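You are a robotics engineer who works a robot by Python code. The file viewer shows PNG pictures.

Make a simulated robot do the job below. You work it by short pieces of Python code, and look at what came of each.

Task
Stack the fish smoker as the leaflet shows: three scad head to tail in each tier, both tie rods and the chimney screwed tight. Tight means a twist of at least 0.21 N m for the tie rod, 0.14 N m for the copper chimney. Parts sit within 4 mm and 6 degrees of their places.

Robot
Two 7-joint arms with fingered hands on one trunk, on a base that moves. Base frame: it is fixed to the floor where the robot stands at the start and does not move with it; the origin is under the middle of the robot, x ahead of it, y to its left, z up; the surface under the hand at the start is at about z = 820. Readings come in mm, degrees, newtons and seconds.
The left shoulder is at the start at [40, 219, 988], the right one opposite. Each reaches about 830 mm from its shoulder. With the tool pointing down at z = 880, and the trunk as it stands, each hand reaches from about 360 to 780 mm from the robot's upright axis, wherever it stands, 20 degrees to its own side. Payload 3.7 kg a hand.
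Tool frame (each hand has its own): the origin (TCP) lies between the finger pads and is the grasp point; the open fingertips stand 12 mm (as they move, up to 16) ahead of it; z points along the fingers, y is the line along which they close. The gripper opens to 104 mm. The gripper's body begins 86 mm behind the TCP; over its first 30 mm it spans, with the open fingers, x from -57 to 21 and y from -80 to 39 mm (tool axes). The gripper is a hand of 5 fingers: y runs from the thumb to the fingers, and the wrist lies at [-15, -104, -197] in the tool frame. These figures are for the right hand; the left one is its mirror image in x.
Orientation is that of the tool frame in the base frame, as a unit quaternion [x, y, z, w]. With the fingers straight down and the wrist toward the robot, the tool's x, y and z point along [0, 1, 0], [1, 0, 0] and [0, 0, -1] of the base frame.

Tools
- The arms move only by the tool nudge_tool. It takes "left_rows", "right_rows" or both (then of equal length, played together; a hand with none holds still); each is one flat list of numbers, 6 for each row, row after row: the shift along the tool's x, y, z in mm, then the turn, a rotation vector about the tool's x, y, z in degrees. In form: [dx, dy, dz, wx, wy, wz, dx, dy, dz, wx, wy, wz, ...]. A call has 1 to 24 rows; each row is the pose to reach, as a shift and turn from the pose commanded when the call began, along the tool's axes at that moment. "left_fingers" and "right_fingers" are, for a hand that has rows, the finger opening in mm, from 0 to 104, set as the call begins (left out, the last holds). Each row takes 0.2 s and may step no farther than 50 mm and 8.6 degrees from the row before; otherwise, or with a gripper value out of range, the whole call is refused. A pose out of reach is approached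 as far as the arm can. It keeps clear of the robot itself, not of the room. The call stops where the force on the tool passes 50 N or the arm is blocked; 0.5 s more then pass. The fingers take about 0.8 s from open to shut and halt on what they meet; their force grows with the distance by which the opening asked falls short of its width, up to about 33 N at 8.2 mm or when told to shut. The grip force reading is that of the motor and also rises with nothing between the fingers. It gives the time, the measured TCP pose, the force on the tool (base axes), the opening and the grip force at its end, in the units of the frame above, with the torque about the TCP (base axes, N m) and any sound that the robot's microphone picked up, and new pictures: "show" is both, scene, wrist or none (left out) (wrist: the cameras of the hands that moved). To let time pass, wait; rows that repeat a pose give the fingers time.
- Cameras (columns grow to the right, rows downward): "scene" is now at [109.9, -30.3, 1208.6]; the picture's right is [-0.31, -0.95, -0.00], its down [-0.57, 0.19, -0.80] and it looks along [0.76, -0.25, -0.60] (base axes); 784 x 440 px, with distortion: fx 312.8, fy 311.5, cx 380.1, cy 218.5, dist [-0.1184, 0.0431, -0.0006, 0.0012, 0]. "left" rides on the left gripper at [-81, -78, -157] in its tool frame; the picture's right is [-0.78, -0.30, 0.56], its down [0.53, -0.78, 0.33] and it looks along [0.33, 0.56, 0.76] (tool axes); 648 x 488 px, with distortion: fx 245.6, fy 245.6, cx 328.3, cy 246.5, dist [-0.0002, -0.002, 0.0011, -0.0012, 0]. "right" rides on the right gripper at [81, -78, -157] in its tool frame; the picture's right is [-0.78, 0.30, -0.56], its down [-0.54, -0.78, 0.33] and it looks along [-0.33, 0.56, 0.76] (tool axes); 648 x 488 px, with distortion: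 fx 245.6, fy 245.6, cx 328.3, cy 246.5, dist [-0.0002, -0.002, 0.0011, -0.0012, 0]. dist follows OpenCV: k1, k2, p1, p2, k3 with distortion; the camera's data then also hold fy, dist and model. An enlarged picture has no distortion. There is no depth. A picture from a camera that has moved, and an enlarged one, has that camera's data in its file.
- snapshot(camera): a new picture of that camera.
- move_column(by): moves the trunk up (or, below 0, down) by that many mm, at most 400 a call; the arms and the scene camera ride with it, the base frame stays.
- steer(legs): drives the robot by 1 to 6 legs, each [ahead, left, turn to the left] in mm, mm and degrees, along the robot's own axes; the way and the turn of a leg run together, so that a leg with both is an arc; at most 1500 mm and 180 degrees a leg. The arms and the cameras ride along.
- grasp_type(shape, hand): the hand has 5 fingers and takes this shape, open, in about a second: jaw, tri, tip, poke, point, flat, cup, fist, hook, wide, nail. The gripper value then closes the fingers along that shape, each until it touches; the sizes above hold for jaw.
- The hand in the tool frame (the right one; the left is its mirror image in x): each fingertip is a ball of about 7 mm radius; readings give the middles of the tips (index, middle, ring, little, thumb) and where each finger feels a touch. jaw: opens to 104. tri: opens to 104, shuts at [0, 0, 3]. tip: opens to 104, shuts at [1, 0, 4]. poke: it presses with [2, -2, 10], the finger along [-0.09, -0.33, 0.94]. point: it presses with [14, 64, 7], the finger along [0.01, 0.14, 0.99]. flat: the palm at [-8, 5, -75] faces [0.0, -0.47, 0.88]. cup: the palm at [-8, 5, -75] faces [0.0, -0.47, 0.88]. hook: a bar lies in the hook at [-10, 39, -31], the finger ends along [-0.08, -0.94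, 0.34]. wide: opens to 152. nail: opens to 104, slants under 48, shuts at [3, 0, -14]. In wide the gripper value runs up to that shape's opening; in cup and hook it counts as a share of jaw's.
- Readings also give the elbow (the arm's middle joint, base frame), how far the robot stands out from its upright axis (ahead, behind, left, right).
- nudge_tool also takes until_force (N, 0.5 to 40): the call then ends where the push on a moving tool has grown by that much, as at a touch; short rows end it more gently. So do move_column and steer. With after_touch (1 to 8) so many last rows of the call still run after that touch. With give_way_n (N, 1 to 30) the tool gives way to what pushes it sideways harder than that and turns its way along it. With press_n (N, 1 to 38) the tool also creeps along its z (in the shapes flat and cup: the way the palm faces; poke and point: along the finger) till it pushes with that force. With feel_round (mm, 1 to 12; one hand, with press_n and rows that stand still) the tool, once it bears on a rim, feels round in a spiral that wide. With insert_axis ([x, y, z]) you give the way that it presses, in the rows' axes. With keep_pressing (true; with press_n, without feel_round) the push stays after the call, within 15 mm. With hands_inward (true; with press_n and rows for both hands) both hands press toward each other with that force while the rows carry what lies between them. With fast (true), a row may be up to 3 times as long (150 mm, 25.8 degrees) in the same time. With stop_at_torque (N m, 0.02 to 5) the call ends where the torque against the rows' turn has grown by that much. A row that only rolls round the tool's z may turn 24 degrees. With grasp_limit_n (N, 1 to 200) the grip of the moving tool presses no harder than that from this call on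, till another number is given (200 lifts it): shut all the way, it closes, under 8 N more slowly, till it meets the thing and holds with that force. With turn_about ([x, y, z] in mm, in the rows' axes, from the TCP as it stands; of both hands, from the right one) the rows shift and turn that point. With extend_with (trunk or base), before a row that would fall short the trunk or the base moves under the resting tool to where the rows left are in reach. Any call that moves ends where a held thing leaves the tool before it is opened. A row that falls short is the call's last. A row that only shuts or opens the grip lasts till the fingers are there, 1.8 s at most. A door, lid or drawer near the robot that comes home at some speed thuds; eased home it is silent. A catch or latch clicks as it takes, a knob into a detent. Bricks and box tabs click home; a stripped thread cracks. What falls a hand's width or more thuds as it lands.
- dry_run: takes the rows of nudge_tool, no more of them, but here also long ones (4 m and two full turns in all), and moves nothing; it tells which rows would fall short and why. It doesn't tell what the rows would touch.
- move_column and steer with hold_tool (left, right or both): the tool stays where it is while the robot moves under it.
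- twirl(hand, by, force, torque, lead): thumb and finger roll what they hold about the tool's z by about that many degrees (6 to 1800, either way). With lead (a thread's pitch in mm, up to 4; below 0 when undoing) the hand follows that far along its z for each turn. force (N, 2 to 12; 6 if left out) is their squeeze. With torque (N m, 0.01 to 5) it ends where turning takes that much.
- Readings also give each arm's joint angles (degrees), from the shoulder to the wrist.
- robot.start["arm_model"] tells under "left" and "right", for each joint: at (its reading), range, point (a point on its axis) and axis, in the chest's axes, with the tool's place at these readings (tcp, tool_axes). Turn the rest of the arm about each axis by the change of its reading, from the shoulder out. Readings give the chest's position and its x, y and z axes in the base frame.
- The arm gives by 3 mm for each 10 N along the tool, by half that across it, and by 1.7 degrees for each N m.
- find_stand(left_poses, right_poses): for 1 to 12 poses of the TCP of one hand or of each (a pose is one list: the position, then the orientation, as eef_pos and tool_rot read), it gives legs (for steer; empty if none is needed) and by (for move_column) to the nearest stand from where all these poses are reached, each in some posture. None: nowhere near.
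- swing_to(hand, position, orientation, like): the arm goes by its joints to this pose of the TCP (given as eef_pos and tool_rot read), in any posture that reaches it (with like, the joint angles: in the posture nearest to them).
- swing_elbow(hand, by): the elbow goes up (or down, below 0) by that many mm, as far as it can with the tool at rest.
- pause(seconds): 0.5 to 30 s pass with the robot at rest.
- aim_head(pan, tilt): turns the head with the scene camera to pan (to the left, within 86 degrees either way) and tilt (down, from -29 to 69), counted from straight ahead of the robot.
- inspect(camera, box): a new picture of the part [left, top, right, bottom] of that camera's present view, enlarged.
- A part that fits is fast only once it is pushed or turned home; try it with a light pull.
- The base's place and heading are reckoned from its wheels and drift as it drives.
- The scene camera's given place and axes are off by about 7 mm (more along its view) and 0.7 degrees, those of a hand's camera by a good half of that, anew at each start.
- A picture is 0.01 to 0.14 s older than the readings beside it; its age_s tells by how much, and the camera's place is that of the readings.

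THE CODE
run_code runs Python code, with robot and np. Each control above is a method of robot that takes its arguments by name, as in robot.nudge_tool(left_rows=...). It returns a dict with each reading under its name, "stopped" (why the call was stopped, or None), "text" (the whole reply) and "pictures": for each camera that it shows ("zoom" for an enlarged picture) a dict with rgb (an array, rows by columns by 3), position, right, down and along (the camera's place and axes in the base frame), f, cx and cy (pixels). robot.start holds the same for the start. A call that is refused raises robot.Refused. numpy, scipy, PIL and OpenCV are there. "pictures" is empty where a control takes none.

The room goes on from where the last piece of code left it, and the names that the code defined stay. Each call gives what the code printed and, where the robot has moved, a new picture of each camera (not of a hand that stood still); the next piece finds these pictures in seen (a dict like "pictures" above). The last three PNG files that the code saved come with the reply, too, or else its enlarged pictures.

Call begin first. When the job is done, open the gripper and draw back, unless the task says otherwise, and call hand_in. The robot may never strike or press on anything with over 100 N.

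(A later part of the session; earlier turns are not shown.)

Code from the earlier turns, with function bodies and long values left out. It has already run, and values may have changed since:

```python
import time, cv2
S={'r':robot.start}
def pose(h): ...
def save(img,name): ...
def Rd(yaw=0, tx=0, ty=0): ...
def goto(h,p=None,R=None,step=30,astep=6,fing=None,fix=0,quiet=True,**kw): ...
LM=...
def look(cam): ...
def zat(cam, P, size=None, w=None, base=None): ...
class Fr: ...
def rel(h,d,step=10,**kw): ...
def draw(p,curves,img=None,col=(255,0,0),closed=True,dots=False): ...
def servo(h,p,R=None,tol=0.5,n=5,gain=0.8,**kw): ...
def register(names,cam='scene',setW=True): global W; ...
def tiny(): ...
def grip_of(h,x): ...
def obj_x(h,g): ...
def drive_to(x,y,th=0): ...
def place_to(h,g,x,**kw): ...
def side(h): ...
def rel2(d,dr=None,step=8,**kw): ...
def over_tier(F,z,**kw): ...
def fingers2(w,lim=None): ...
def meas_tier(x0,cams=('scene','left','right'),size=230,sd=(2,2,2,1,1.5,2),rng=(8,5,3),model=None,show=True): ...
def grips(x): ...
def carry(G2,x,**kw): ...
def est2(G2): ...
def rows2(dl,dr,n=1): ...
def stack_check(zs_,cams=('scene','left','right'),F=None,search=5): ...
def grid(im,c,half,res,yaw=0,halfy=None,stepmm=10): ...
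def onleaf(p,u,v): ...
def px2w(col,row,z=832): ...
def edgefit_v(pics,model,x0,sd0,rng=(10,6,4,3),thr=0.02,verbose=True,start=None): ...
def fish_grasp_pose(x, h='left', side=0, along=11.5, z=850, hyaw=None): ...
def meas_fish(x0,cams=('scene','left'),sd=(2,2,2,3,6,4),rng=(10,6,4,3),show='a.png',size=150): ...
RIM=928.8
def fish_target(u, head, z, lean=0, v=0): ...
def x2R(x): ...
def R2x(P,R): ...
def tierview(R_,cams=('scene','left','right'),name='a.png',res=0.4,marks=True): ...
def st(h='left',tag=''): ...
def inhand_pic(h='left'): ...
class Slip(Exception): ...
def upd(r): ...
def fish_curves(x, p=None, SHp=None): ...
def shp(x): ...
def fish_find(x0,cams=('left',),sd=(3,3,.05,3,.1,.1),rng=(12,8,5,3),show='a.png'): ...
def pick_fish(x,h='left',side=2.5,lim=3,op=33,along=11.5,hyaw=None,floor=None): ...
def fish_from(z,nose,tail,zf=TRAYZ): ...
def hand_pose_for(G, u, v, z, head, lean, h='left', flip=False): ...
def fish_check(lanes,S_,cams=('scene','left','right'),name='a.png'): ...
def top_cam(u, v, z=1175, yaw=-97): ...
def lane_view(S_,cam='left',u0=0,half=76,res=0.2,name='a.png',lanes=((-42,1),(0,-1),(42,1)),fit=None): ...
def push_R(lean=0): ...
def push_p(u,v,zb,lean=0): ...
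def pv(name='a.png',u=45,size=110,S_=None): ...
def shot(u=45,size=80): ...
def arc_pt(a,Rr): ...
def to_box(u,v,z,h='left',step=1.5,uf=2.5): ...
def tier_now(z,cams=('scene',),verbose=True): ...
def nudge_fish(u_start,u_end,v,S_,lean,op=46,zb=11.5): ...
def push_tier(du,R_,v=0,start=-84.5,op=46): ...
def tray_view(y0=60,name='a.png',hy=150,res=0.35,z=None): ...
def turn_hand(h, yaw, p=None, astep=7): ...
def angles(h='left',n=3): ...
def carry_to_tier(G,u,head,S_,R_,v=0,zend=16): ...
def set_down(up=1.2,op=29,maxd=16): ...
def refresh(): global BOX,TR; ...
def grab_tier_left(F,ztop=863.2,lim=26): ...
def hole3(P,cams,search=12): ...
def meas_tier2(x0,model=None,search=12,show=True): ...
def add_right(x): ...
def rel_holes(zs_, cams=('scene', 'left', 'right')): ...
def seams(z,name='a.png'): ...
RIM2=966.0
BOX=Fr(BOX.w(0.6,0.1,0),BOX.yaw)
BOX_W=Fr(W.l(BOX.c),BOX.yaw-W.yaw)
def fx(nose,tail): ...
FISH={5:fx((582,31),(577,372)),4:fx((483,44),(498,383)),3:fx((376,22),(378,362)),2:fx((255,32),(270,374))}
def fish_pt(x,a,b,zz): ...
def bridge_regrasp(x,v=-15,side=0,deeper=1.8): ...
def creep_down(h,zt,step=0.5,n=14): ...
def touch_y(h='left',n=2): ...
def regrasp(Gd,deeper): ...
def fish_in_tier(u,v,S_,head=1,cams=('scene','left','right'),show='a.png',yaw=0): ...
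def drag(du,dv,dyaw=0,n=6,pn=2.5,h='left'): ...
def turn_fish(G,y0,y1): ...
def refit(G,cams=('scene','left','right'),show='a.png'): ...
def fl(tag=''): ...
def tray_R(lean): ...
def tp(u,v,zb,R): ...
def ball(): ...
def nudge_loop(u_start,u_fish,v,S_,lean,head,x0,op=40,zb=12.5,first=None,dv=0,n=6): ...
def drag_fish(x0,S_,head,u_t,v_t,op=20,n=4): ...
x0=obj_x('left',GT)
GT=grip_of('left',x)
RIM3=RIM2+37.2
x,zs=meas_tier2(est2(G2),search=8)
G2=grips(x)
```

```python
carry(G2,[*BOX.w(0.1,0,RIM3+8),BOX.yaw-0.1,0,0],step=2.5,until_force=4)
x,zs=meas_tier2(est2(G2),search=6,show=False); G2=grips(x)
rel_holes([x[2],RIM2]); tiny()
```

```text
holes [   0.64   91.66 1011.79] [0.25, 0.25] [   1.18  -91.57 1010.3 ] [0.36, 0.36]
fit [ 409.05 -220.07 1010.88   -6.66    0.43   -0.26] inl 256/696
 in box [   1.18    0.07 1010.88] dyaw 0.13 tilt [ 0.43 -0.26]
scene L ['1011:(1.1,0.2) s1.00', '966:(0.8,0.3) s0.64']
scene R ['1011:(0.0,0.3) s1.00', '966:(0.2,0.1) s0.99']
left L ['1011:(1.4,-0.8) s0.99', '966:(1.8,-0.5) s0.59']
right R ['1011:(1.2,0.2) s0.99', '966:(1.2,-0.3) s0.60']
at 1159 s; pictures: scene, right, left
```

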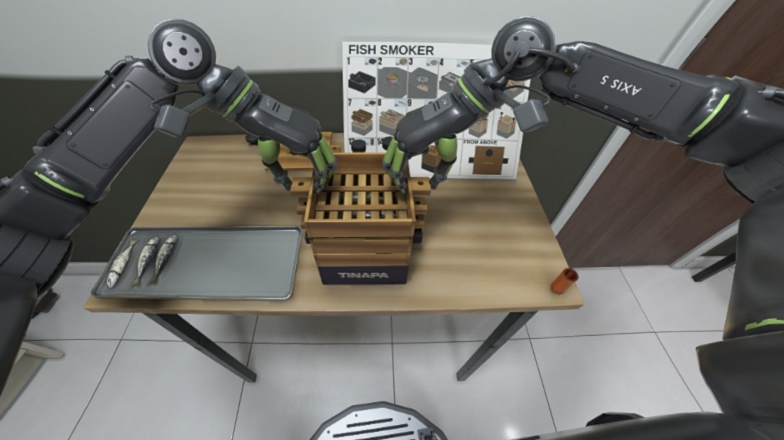

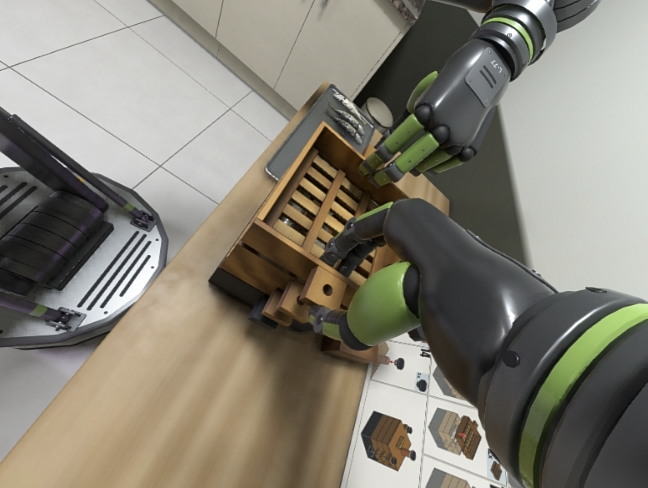

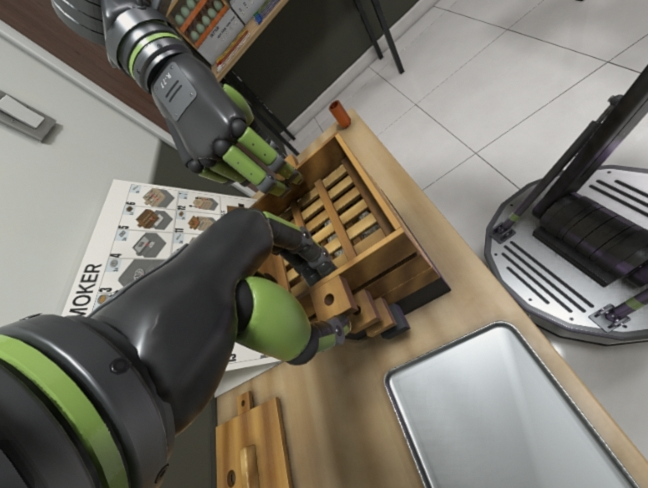

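```python
d=BOX.R.apply([-0.4,0,0])
r=rel2([d[0],d[1],-10],step=1.2,until_force=4); st('left'); st('right')
x,zs=meas_tier2(est2(G2),search=6,show=False)
rel_holes([x[2],RIM2]); seams(RIM2)
```

```text
STOP stopped in row 11 (right hand): the force on the tool changed by as much as was asked; the commanded pose now lies on the row's line, as far along as the tool got
left at [ 419.6 -133.3  999.4] err [-0.   -2.05  0.9 ] ang 0.11 F [-0.6, 1.3, 0.8] w 28.0 15.4
right at [ 399.2 -309.4  998.8] err [-2.   -2.15  1.6 ] ang 0.11 F [-0.6, -0.1, 0.4] w 28.1 16.4
 t=1162.2 p [419.6, -133.3, 999.4] w 28.0 gf 15.4 F [-0.6, 1.3, 0.8] tips [[-7.8, 20.2, 3.9], [8.9, 21.6, 3.1], [-0.9, -23.3, 3.4]] touch [[-7.8, 16.0, 4.1], [8.5, 15.7, 2.7], [-0.5, -18.1, 3.7]] stopped in row 11 (right hand): the force on the tool changed by as much as was asked; the commanded pose now lies on the row's line, as far along as the tool got
 t=1162.2 p [399.2, -309.4, 998.8] w 28.1 gf 16.4 F [-0.6, -0.1, 0.4] tips [[10.3, 21.1, 4.1], [-9.3, 21.1, 3.5], [0.4, -21.9, 2.5]] touch [[10.8, 17.1, 3.3], [-8.4, 16.4, 3.3], [1.4, -18.4, 2.6]] stopped in row 11 (right hand): the force on the tool changed by as much as was asked; the commanded pose now lies on the row's line, as far along as the tool got
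holes [  -0.33   91.39 1002.39] [0.08, 0.08] [  -1.43  -91.74 1003.25] [0.59, 0.59]
fit [ 406.88 -220.08 1002.73   -7.22   -0.21    0.29] inl 312/696
 in box [  -0.97   -0.2  1002.73] dyaw -0.43 tilt [-0.21  0.29]
scene L ['1003:(-0.6,-0.6) s1.00', '966:(-0.2,-0.3) s0.98']
scene R ['1003:(-1.6,-0.2) s1.00', '966:(-0.5,-0.1) s0.99']
left L ['1003:(-0.6,-0.2) s0.99', '966:-']
right R ['1003:(-0.6,0.8) s0.99', '966:-']
at 1162 s; pictures: scene, right, left, a.png
```

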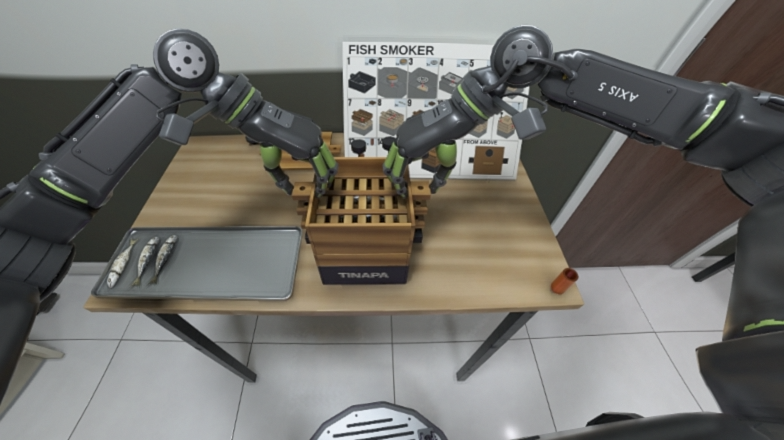

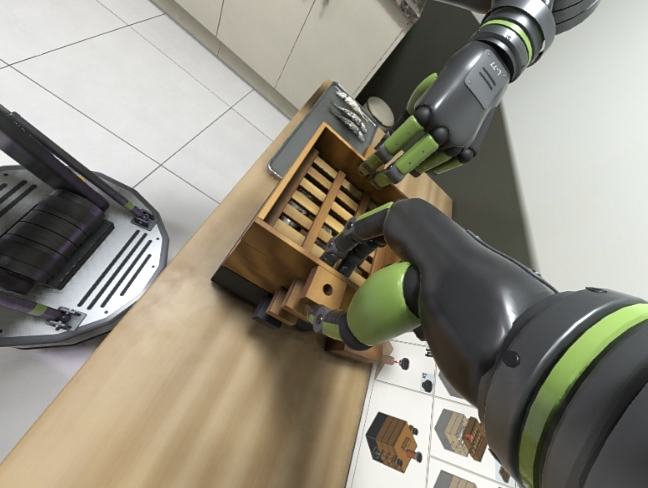

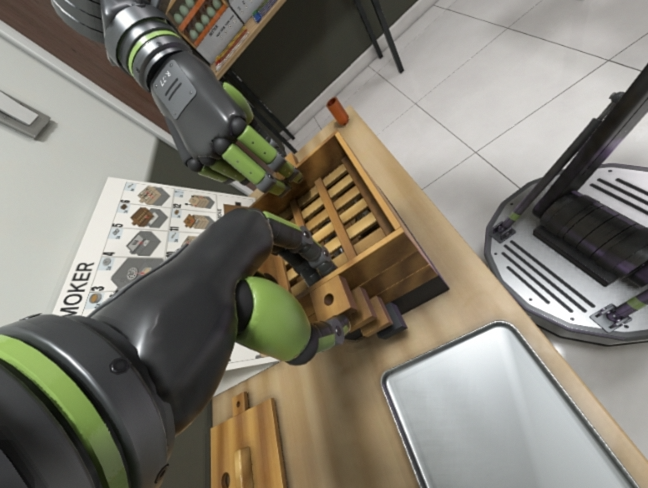

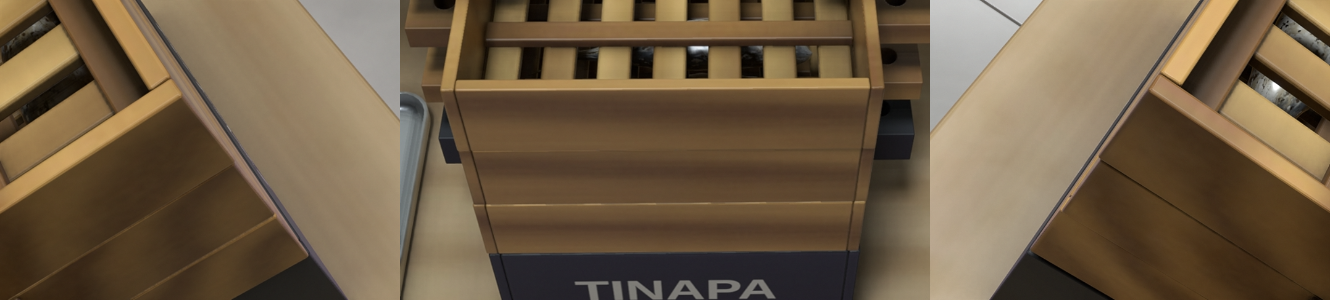

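```python
fingers2(48); st('left'); st('right')
rel2([0,0,25],step=5,until_force=4); rel2([0,0,45],step=15)
goto('right',BOX.w(20,-220,1107),Rd(83))
upd(robot.pause(seconds=0.5))
x,zs=meas_tier2([*BOX.w(0,0,1003),BOX.yaw,0,0],search=6,show=False)
RIM3=1003.0; S3=RIM3-36.5
rel_holes([RIM3,RIM2,RIM,891.5]); seams(RIM2)
```

```text
left w 48.1 gf 0.0 F [0.3, -0.8, -0.4] p [419.7, -133.5, 999.3] None
right w 48.6 gf 0.1 F [-0.3, -0.4, -0.5] p [399.3, -309.6, 998.5] None
 t=1163.7 p [419.7, -133.5, 999.3] w 48.1 gf 0.0 F [0.08, 0.08, -0.12] tips [[-8.3, 30.9, 4.0], [7.7, 30.8, 2.6], [-0.4, -32.5, 3.4]] touch None 
 t=1163.7 p [399.3, -309.6, 998.5] w 48.6 gf 0.1 F [-0.24, 0.05, 0.32] tips [[8.1, 32.0, 4.3], [-7.9, 31.7, 2.7], [-0.4, -31.7, 3.1]] touch None 
holes [   0.23   90.84 1002.74] [0.8, 0.8] [  -1.18  -91.98 1003.55] [0.84, 0.22, 0.89]
fit [ 406.74 -220.15 1003.08   -7.03   -0.07    0.12] inl 298/696
 in box [  -1.11   -0.29 1003.08] dyaw -0.24 tilt [-0.07  0.12]
scene L ['1003:(-0.8,-0.6) s1.00', '966:(-0.2,-0.2) s0.96', '929:-', '892:-']
scene R ['1003:(-1.9,-0.1) s1.00', '966:(-0.7,-0.1) s0.99', '929:(-0.7,-0.1) s0.72', '892:-']
left L ['1003:(0.8,-1.6) s1.00', '966:-', '929:-', '892:-']
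right R ['1003:(-1.2,0.5) s1.00', '966:(-0.1,0.1) s0.84', '929:(-1.6,-1.9) s0.61', '892:-']
at 1171 s; pictures: scene, right, left, a.png
```

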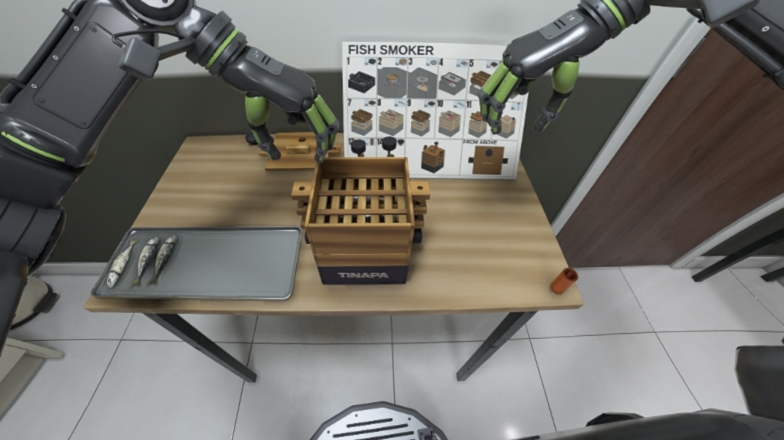

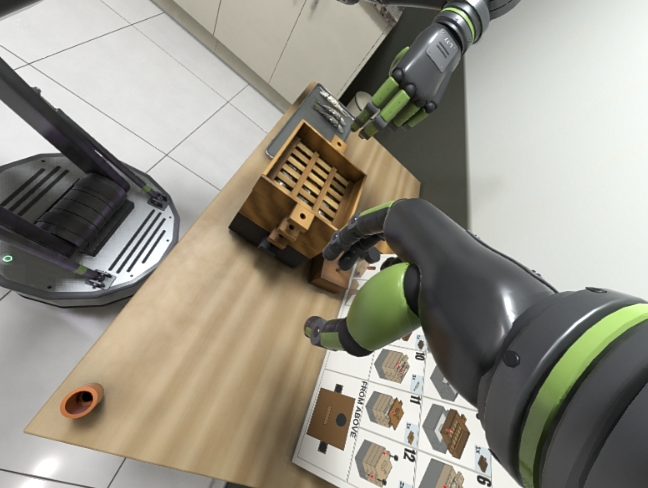

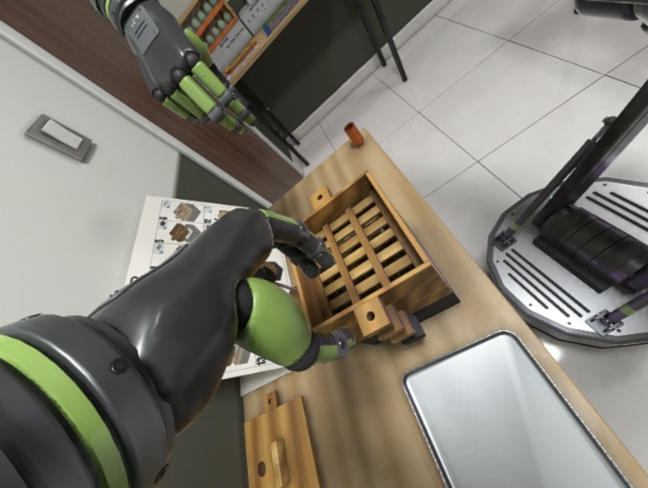

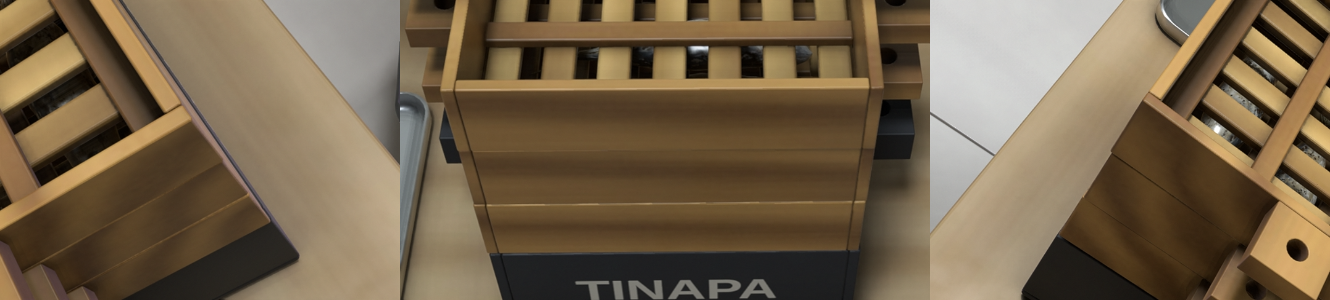

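```python
goto('left',[440,60,1060],Rd(-97))
goto('left',[490,190,930],Rd(-97),fing=33); upd(robot.pause(seconds=0.5))
z,back=tray_view(225,name='b.png',hy=110,res=0.3)
for k in (3,2):
    FISH[k]=fish_find(FISH[k],cams=('left','scene'),show='a.png' if k==3 else None); print(k,FISH[k])
```

```text
left at [ 439.1   63.3 1057.3] err [-0.9  3.3 -2.7] ang 0.41 q [76.5, 46.6, -46.5, 78.9, 109.2, -104.8, -58.5] F [0.3, -0.6, 0.1]
fit [435.85 187.37 824.6   -7.65   0.    -0.  ] inl 112/192
3 [435.85 187.37 824.6   -7.65   0.    -0.  ]
fit [435.9  224.45 824.6   -4.51   0.    -0.01] inl 115/192
2 [435.9  224.45 824.6   -4.51   0.    -0.01]
at 1176 s; pictures: scene, left, b.png, a.png
```

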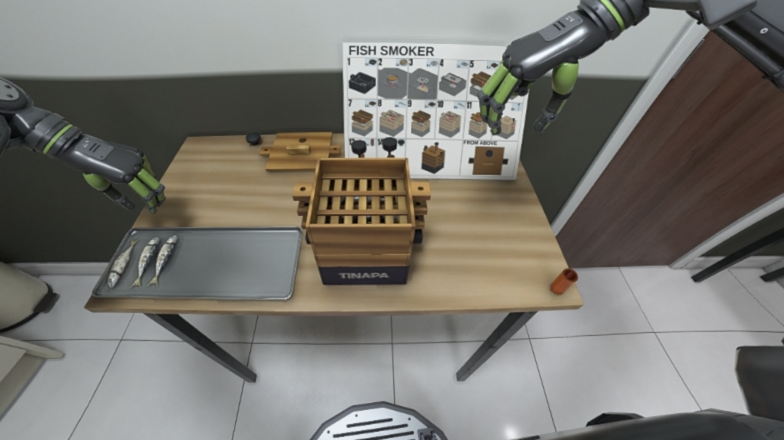

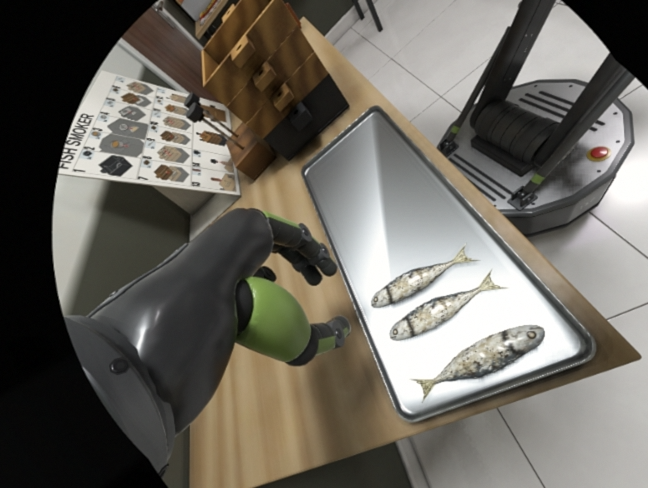

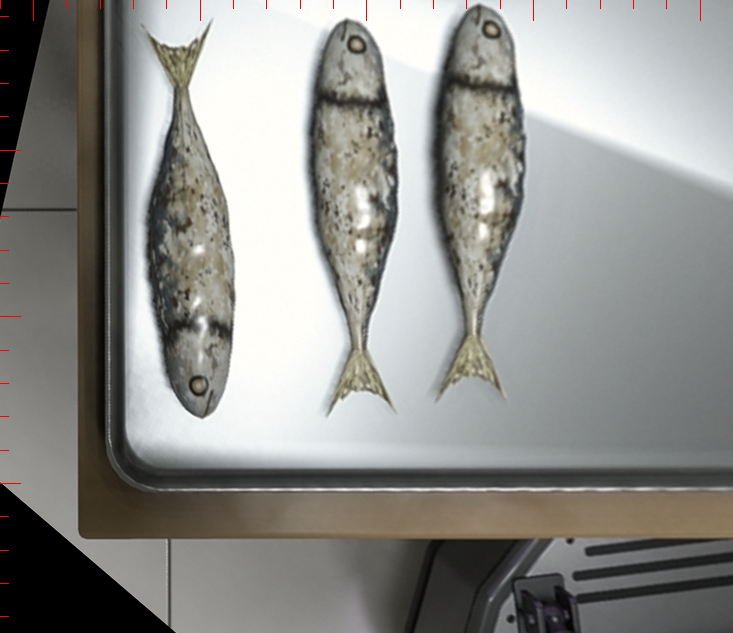

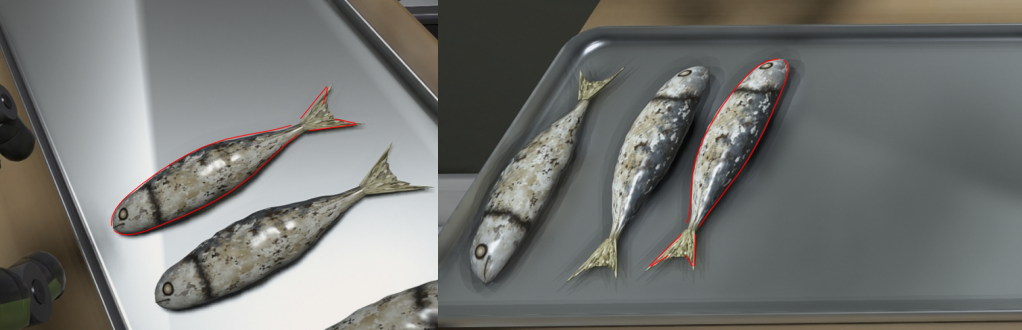

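```python
print(pose('left'), S['r']['left_joint angles'])
save(look('left')['rgb'],'b.png')
goto('left',[447,183,885],Rd(-97),step=15)
G,a=bridge_regrasp(np.array([435.8,187.2,824.6,-7.7,0,0]),v=0,side=3.0,deeper=2.6)
```

```text
(array([488.8, 192. , 931.6]), Rotation.from_matrix(array([[ 0.99, -0.12,  0.  ],
                            [-0.12, -0.99,  0.  ],
                            [-0.  , -0.  , -1.  ]]))) [72.4, 43.9, -49.3, 43.5, 97.7, -106.0, -96.2]
left at [449.9 183.1 886.3] err [2.9 0.1 1.3] ang 0.26 q [61.2, 52.7, -50.0, 61.3, 104.3, -97.7, -91.3] F [-0.1, -0.9, 0.5]
left at [447.3 180.1 853.5] err [ 0.8  -2.73  0.96] ang 0.20 q [57.9, 51.7, -50.1, 59.9, 103.4, -95.2, -94.3] F [0.1, -0.2, 0.0]
left servo n=3 err [ 0.01  0.21 -0.1 ] ang 0.24
STOP stopped in row 10 (left hand): the force on the tool changed by as much as was asked; the commanded pose now lies on the row's line, as far along as the tool got
down t=1183.1 p [445.0, 181.3, 836.3] w 33.4 gf 0.0 F [-0.9, 0.3, 1.1] tips [[-7.4, 24.3, 4.1], [7.9, 24.5, 4.1], [0.6, -23.3, 3.0]] touch [None, None, [-4.0, -27.7, 10.7]] stopped in row 10 (left hand): the force on the tool changed by as much as was asked; the commanded pose now lies on the row's line, as far along as the tool got
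press t=1184.4 p [445.0, 181.0, 836.5] w 32.1 gf 0.0 F [0.19, -0.12, 2.43] tips [[-7.9, 23.4, 3.5], [7.9, 24.5, 4.1], [0.6, -23.3, 3.0]] touch [[-11.2, 23.7, 11.6], None, [-4.3, -27.7, 12.2]] 
closed t=1185.1 p [444.9, 181.9, 835.7] w 18.8 gf 0.1 F [0.18, 1.08, 4.72] tips [[-9.1, 15.7, 3.0], [8.3, 16.5, 4.1], [0.1, -19.7, 4.2]] touch [[-8.4, 10.3, 6.0], [8.2, 10.8, 6.0], [-3.2, -20.0, 9.8]] 
fit [411.72  26.73 835.68  -7.72   0.25  -1.66] inl 88/192
left at [460.1  24.2 849.9] err [2.21 2.78 1.28] ang 0.15 q [54.0, 44.8, -51.0, 81.5, 97.1, -79.6, -72.9] F [0.4, -0.6, 0.3]
 t=1194.7 p [460.1, 24.2, 849.9] w 18.6 gf 2.7 F [0.4, -0.6, 0.3] tips [[-9.1, 15.7, 3.0], [9.3, 16.4, 2.8], [0.0, -19.8, 3.3]] touch [[-9.1, 11.4, 7.3], [8.7, 10.9, 5.4], [0.4, -13.7, 5.6]] 
STOP stopped in row 10 (left hand): the force on the tool changed by as much as was asked; the commanded pose now lies on the row's line, as far along as the tool got
down t=1197.2 p [458.9, 22.4, 842.2] w 18.8 gf 3.3 F [-0.1, 0.6, 0.8] tips [[-9.1, 15.7, 3.0], [9.3, 16.4, 2.8], [0.0, -19.8, 3.3]] touch [[-7.9, 10.6, 4.6], [9.5, 11.7, 4.8], [1.1, -12.8, 5.0]] stopped in row 10 (left hand): the force on the tool changed by as much as was asked; the commanded pose now lies on the row's line, as far along as the tool got
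fish z at touch 5.559973510038844
left servo n=5 err [ 1.3 -1.7 -0.2] ang 0.23
closed t=1203.4 p [460.0, 20.9, 839.1] w 20.6 gf 3.6 F [-0.14, 0.14, 0.16] tips [[-8.4, 16.7, 3.9], [8.7, 18.9, 4.0], [-0.5, -16.5, 2.8]] touch [[-8.6, 11.9, 3.1], [8.7, 11.7, 3.9], [0.8, -11.1, 1.0]] 
contact below ball centre [-1.03 -0.   -1.83]
fit [449.18  21.9  840.06  -7.94   0.28  -3.02] inl 85/192
grip [-11.41  -0.91   8.08]
at 1206 s; pictures: scene, left, b.png, a.png
```

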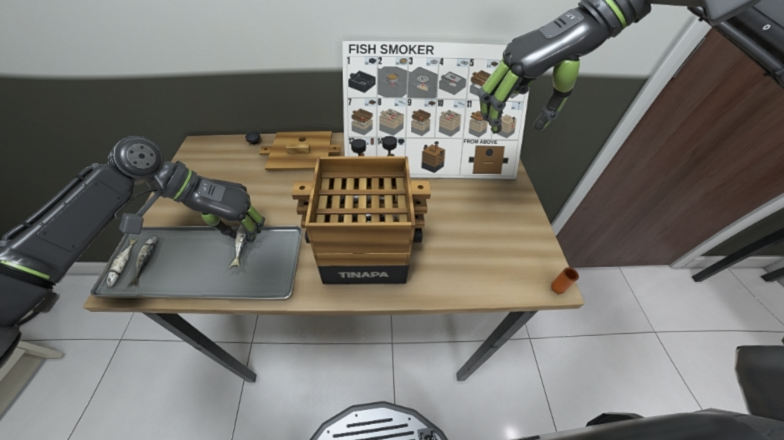

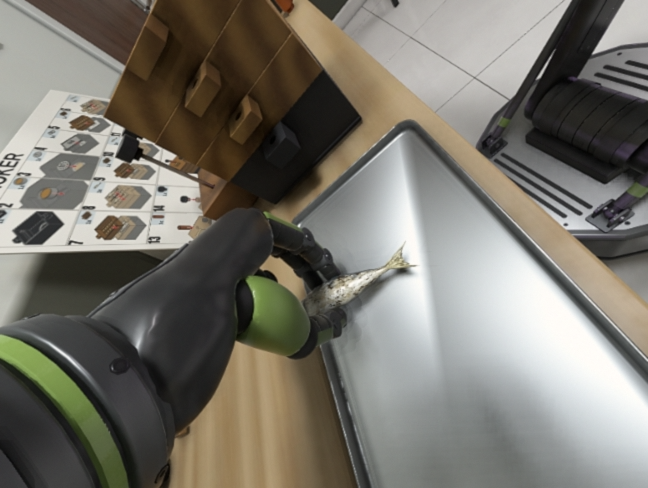

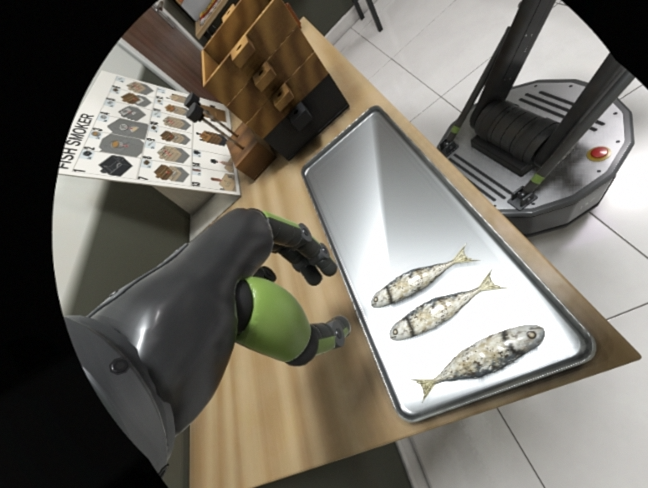

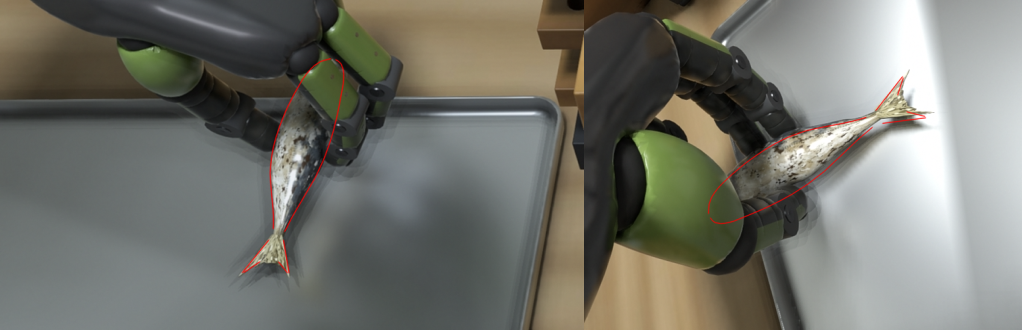

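```python
G=(np.array([G[0][0],touch_y(),G[0][2]]),G[1])
G,a=turn_fish(G,-7,83)
assert np.nanmean(a)<0.8
S_=S3
carry_to_tier(G,28,1,S3,RIM3,zend=21)
a=angles(); G=refit(G)
```

```text
t=1215.0 p [408.4, 23.4, 846.3] w 20.6 gf 4.5 F [-0.4, 0.4, -1.1] tips [[-8.4, 16.7, 3.9], [8.7, 18.9, 4.0], [-0.5, -16.5, 2.8]] touch [[-7.5, 12.0, 3.4], [7.9, 11.6, 4.3], [0.0, -11.1, 0.7]] 
contact below ball centre [-0.7  -0.2  -1.73]
fit [408.31  10.8  837.91  82.62   0.6    0.06] inl 84/192
[408.31  10.8  837.91  82.62   0.6    0.06] [407.89  12.22 837.86  83.31  -0.12   0.14]
 t=1224.2 p [434.6, -211.3, 1025.9] w 20.6 gf 4.1 F [-0.1, 0.0, -0.1] tips [[-8.4, 16.7, 3.9], [8.7, 18.9, 4.0], [-0.5, -16.5, 2.8]] touch [[-7.3, 11.3, 2.5], [8.4, 12.5, 3.8], [0.2, -11.5, 1.1]] 
 t=1225.9 p [437.8, -211.4, 995.5] w 20.6 gf 3.9 F [0.7, -0.7, -0.2] tips [[-8.4, 16.7, 3.9], [8.7, 18.9, 4.0], [-0.5, -16.5, 2.8]] touch [[-8.0, 11.8, 2.5], [8.0, 12.2, 4.2], [0.0, -9.6, 0.6]] 
contact below ball centre [-0.97 -0.1  -1.7 ]
fit [ 437.09 -223.37  986.28   81.98    0.16    0.02] inl 135/288
g0 [-12.78   0.28   7.97] G [-12.36   0.4    8.82] fish [ 29.42   0.1  986.28] [81.98  0.    0.02]
at 1228 s; pictures: scene, left, a.png
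```

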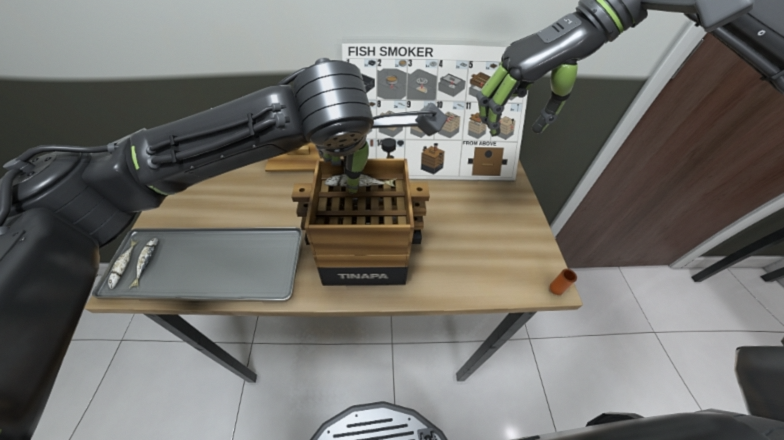

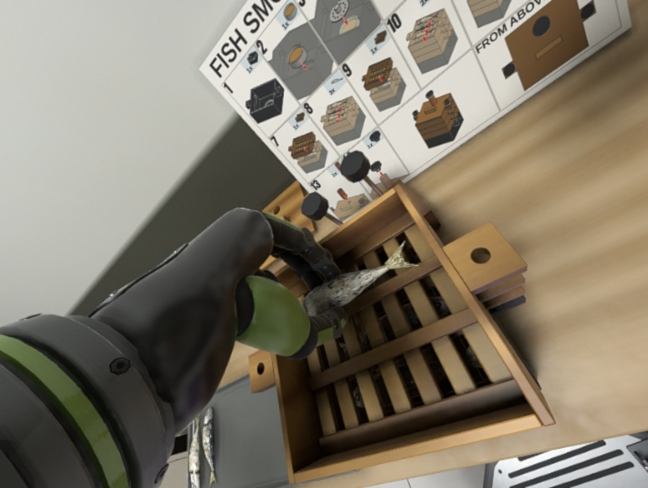

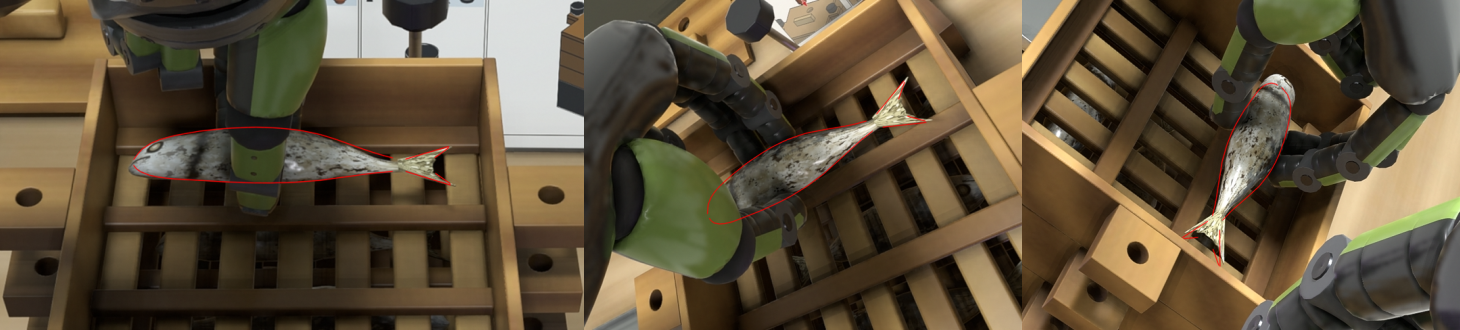

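```python
x0=obj_x('left',G); x0[:3]+=BOX.R.apply([-0.5,2,1]); x0[3]+=1; x0[5]=-3
xm,zs=meas_fish(x0,('scene','left','right'),sd=(2,2,2,2,1,3),rng=(8,5,3)); xm[4]=0; print(BOX.l(xm[:3]),xm[3:]); G1=grip_of('left',xm); print(G1[0])
```

```text
fit [ 436.96 -220.96  987.38   83.16   -0.04   -2.87] inl 125/288
[ 29.     2.49 987.38] [83.16  0.   -2.87]
[-9.92  0.06  7.82]
at 1228 s; pictures: a.png
```

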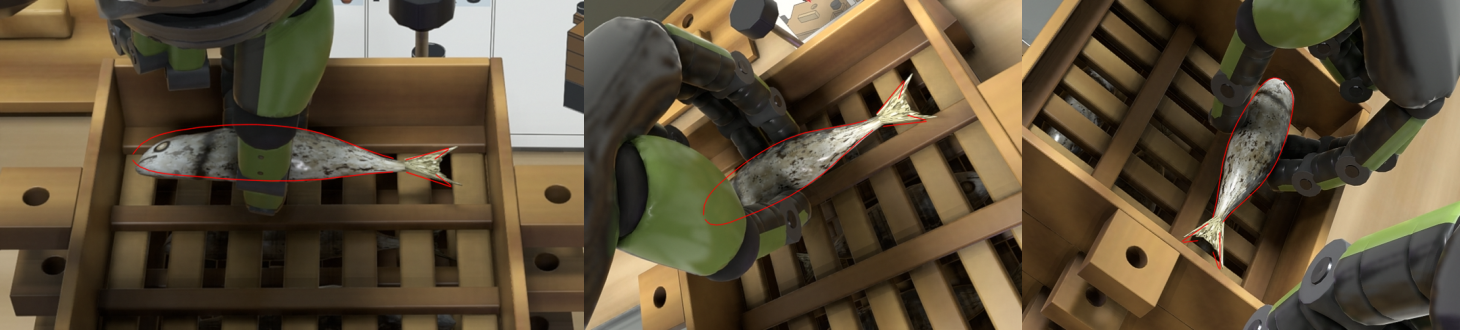

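```python
import io,contextlib,re
def multi_fit(x0,cams=('scene','left','right'),n=14,sp=(1.5,1.5,1,1.5,0,2),sd=(2,2,2,2,1,3),rng=(8,5,3),show='a.png',size=150,seed=0):
    zs=[zat(c,x0[:3],size*(.8 if c=='scene' else 1)) for c in cams]; zs=[z for z in zs if z is not None]; rs=np.random.RandomState(seed); out=[]
    for k in range(n):
        xs=np.array(x0,float)+(rs.randn(6)*sp if k else 0); b=io.StringIO()
        with contextlib.redirect_stdout(b): x=edgefit_v(zs,fish_curves,xs,sd,rng=rng)
        out.append((int(re.findall(r'inl (\d+)',b.getvalue())[-1]),x))
    out.sort(key=lambda t:-t[0])
    for s,x in out[:3]: print(s,BOX.l(x[:3]),x[3:])
    x=out[0][1]
    if show: save(np.hstack([cv2.resize(draw(z,fish_curves(x,z),closed=False),None,fx=330/z['rgb'].shape[0],fy=330/z['rgb'].shape[0],interpolation=cv2.INTER_AREA) for z in zs]),show)
    return x
import time; t0=time.time()
x0=xm.copy(); x0[3]+=1; x0[5]=-1.5
xm=multi_fit(x0); print(time.time()-t0); xm[4]=0; G1=grip_of('left',xm); print(G1[0])
```

```text
147 [ 29.73   3.69 986.6 ] [83.92  0.04 -1.68]
133 [ 28.61   2.58 987.69] [82.41  0.16 -2.04]
132 [ 29.65   3.24 986.83] [83.54 -0.01 -3.25]
12.877726554870605
[-8.77  0.82  8.65]
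at 1228 s; pictures: a.png
```

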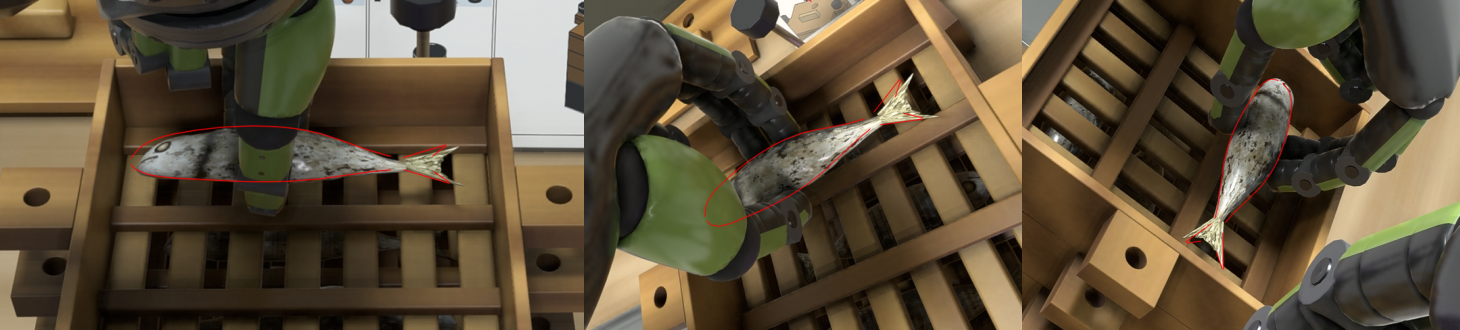

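```python
G=grip_of('left',np.array([*BOX.w(29.4,1.4,987),84,0,-1.3])); print(G[0])
p,R=hand_pose_for(G,30,0,S_+21,1,-27); goto('left',p,R,step=4,astep=3,until_force=3); st(); fl()
p,R=hand_pose_for(G,37.0,0.8,S_+19.5,1,-27); servo('left',p,R,tol=0.7,n=5,until_force=2.5); upd(robot.pause(seconds=0.5)); st(); fl()
r=rel('left',[0,0,-5],step=1.0,until_force=1.8); upd(robot.pause(seconds=0.5)); st('left','down'); fl()
```

```text
[-11.03   0.43   8.15]
 t=1230.3 p [434.5, -209.6, 993.5] w 20.6 gf 4.2 F [0.4, 0.2, -0.3] tips [[-8.4, 16.7, 3.9], [8.7, 18.9, 4.0], [-0.5, -16.5, 2.8]] touch [[-8.0, 12.4, 3.1], [7.8, 11.5, 4.0], [0.1, -11.1, 1.5]] 
 fish [29.55  2.58 19.87] [ 83.27 -26.72   0.22]
left servo n=4 err [1.01 0.21 0.13] ang 0.28
 t=1234.2 p [442.5, -212.1, 993.1] w 20.6 gf 4.5 F [0.15, 0.0, -0.58] tips [[-8.4, 16.7, 3.9], [8.7, 18.9, 4.0], [-0.5, -16.5, 2.8]] touch [[-8.3, 11.7, 3.2], [8.2, 12.6, 3.4], [0.0, -10.9, 0.8]] 
 fish [37.83  1.03 19.53] [ 83.6  -26.67   0.55]
STOP stopped in row 7 (left hand): the force on the tool changed by as much as was asked; the commanded pose now lies on the row's line, as far along as the tool got
down t=1237.0 p [441.9, -211.0, 989.2] w 20.8 gf 3.7 F [-0.37, -0.1, 0.48] tips [[-8.4, 16.7, 3.9], [8.7, 18.9, 4.0], [-0.5, -16.5, 2.8]] touch [[-9.0, 12.2, 2.8], [7.7, 11.8, 3.7], [-1.5, -12.9, 2.6]] 
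 fish [37.12  2.06 15.62] [ 83.6  -26.74   0.46]
at 1237 s; pictures: scene, left
```

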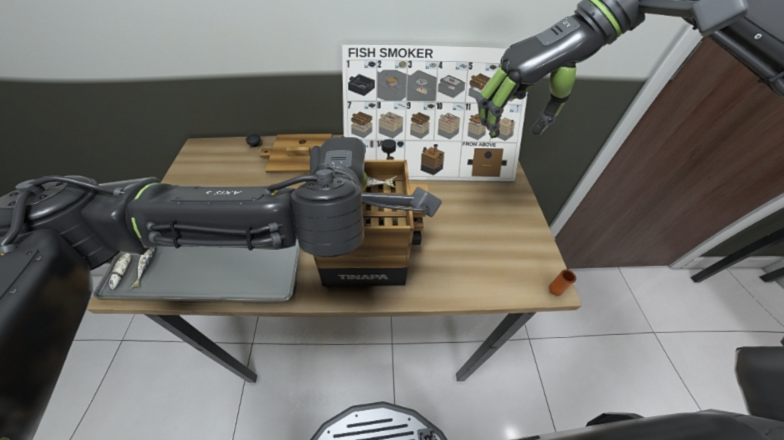

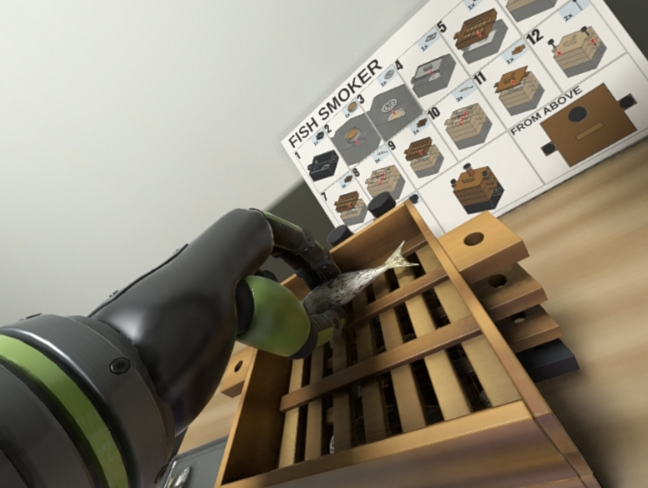

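```python
rel('left',BOX.R.apply([0,-1.2,1.8]),step=2); fl()
upd(robot.nudge_tool(left_rows=[0.]*6*3,left_fingers=27.5)); st()
p,R=pose('left'); goto('left',p-R.apply([0,0,28]),R,step=5,until_force=3); st()
rel('left',[0,0,50],step=15)
top_cam(-5,45,z=1242)
x1=fish_in_tier(42,0,S3)
z,im=lane_view(S3,res=0.25,lanes=((42,1),),name='b.png')
```

```text
fish [37.16  0.85 17.32] [ 83.6  -26.74   0.46]
 t=1239.3 p [441.7, -212.2, 991.3] w 26.8 gf 0.0 F [0.04, 0.24, -0.02] tips [[-9.3, 19.9, 3.6], [8.7, 21.0, 3.8], [0.5, -21.4, 2.8]] touch [None, None, [-4.4, -24.1, 12.3]] 
 t=1241.3 p [428.2, -210.9, 1015.9] w 27.0 gf 0.0 F [-0.3, -0.1, -0.7] tips [[-9.3, 19.9, 3.6], [8.7, 21.0, 3.8], [0.5, -21.4, 2.8]] touch None 
fit [ 447.86 -225.06  966.47   84.42   -0.02    0.06] inl 119/288
fish u 40.3 v -0.3 dz -0.0 dyaw 1.2
at 1248 s; pictures: scene, left, a.png, b.png
```

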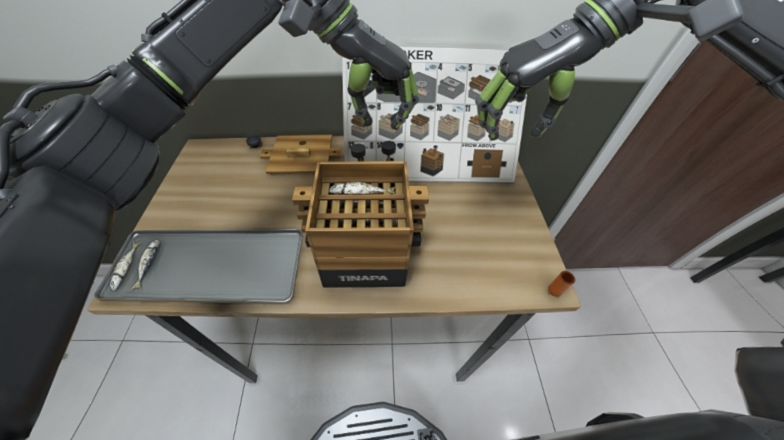

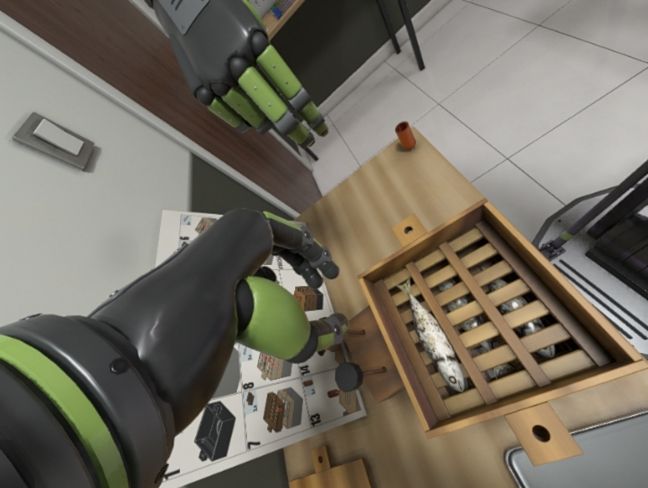

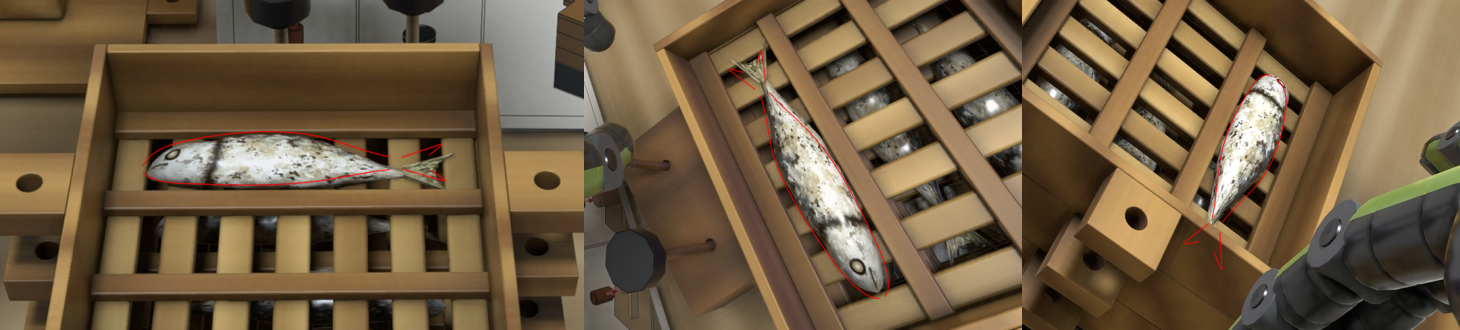

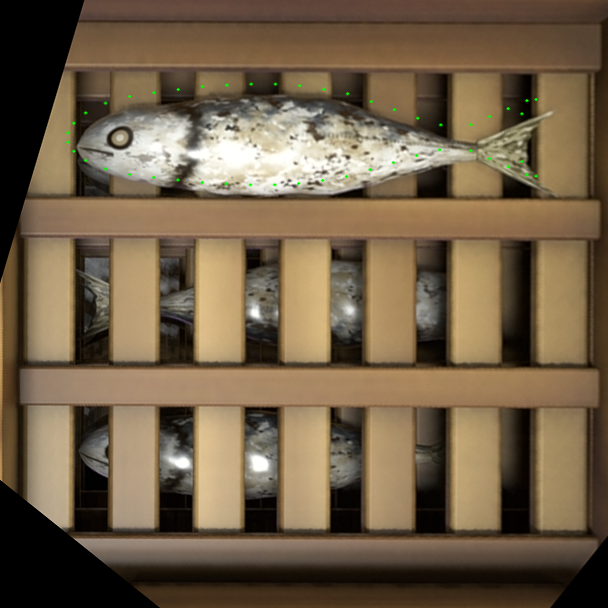

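```python
upd(robot.grasp_type(shape='tip',hand='left'))
x1=np.array([*BOX.w(40,-1.5,S3),BOX.yaw+90-0.5,0,0])
x1=nudge_loop(19.5,41.6,9,S3,0,1,x1,first=27,dv=0.6,n=4)
top_cam(-5,45,z=1242)
x1=fish_in_tier(41.5,-1,S3)
z,im=lane_view(S3,res=0.25,lanes=((42,1),),name='b.png')
```

```text
left servo n=2 err [ 0.8  -0.34 -0.1 ] ang 0.15
fit [ 446.69 -224.89  966.35   82.16   -0.02   -0.06] inl 125/288
fish u 39.1 v -0.3 dz -0.1 dyaw -1.0
  ball [27.57  8.01 12.6 ]
fit [ 447.13 -226.36  966.48   81.3     0.01   -0.02] inl 103/288
fish u 39.7 v -1.7 dz -0.0 dyaw -1.9
  ball [27.93 10.98 12.7 ]
STOP stopped in row 2 (left hand): the force on the tool changed by as much as was asked; the commanded pose now lies on the row's line, as far along as the tool got
fit [ 447.8  -226.81  966.51   81.39    0.02    0.02] inl 103/288
fish u 40.5 v -2.0 dz 0.0 dyaw -1.8
  ball [29.58  9.76 12.3 ]
fit [ 448.88 -226.45  966.62   81.61    0.02    0.04] inl 114/288
fish u 41.5 v -1.6 dz 0.1 dyaw -1.6
  ball [29.76  9.98 12.3 ]
fit [ 450.09 -225.42  966.61   83.04    0.01   -0.15] inl 121/288
fish u 42.6 v -0.4 dz 0.1 dyaw -0.2
at 1266 s; pictures: scene, left, a.png, b.png
```

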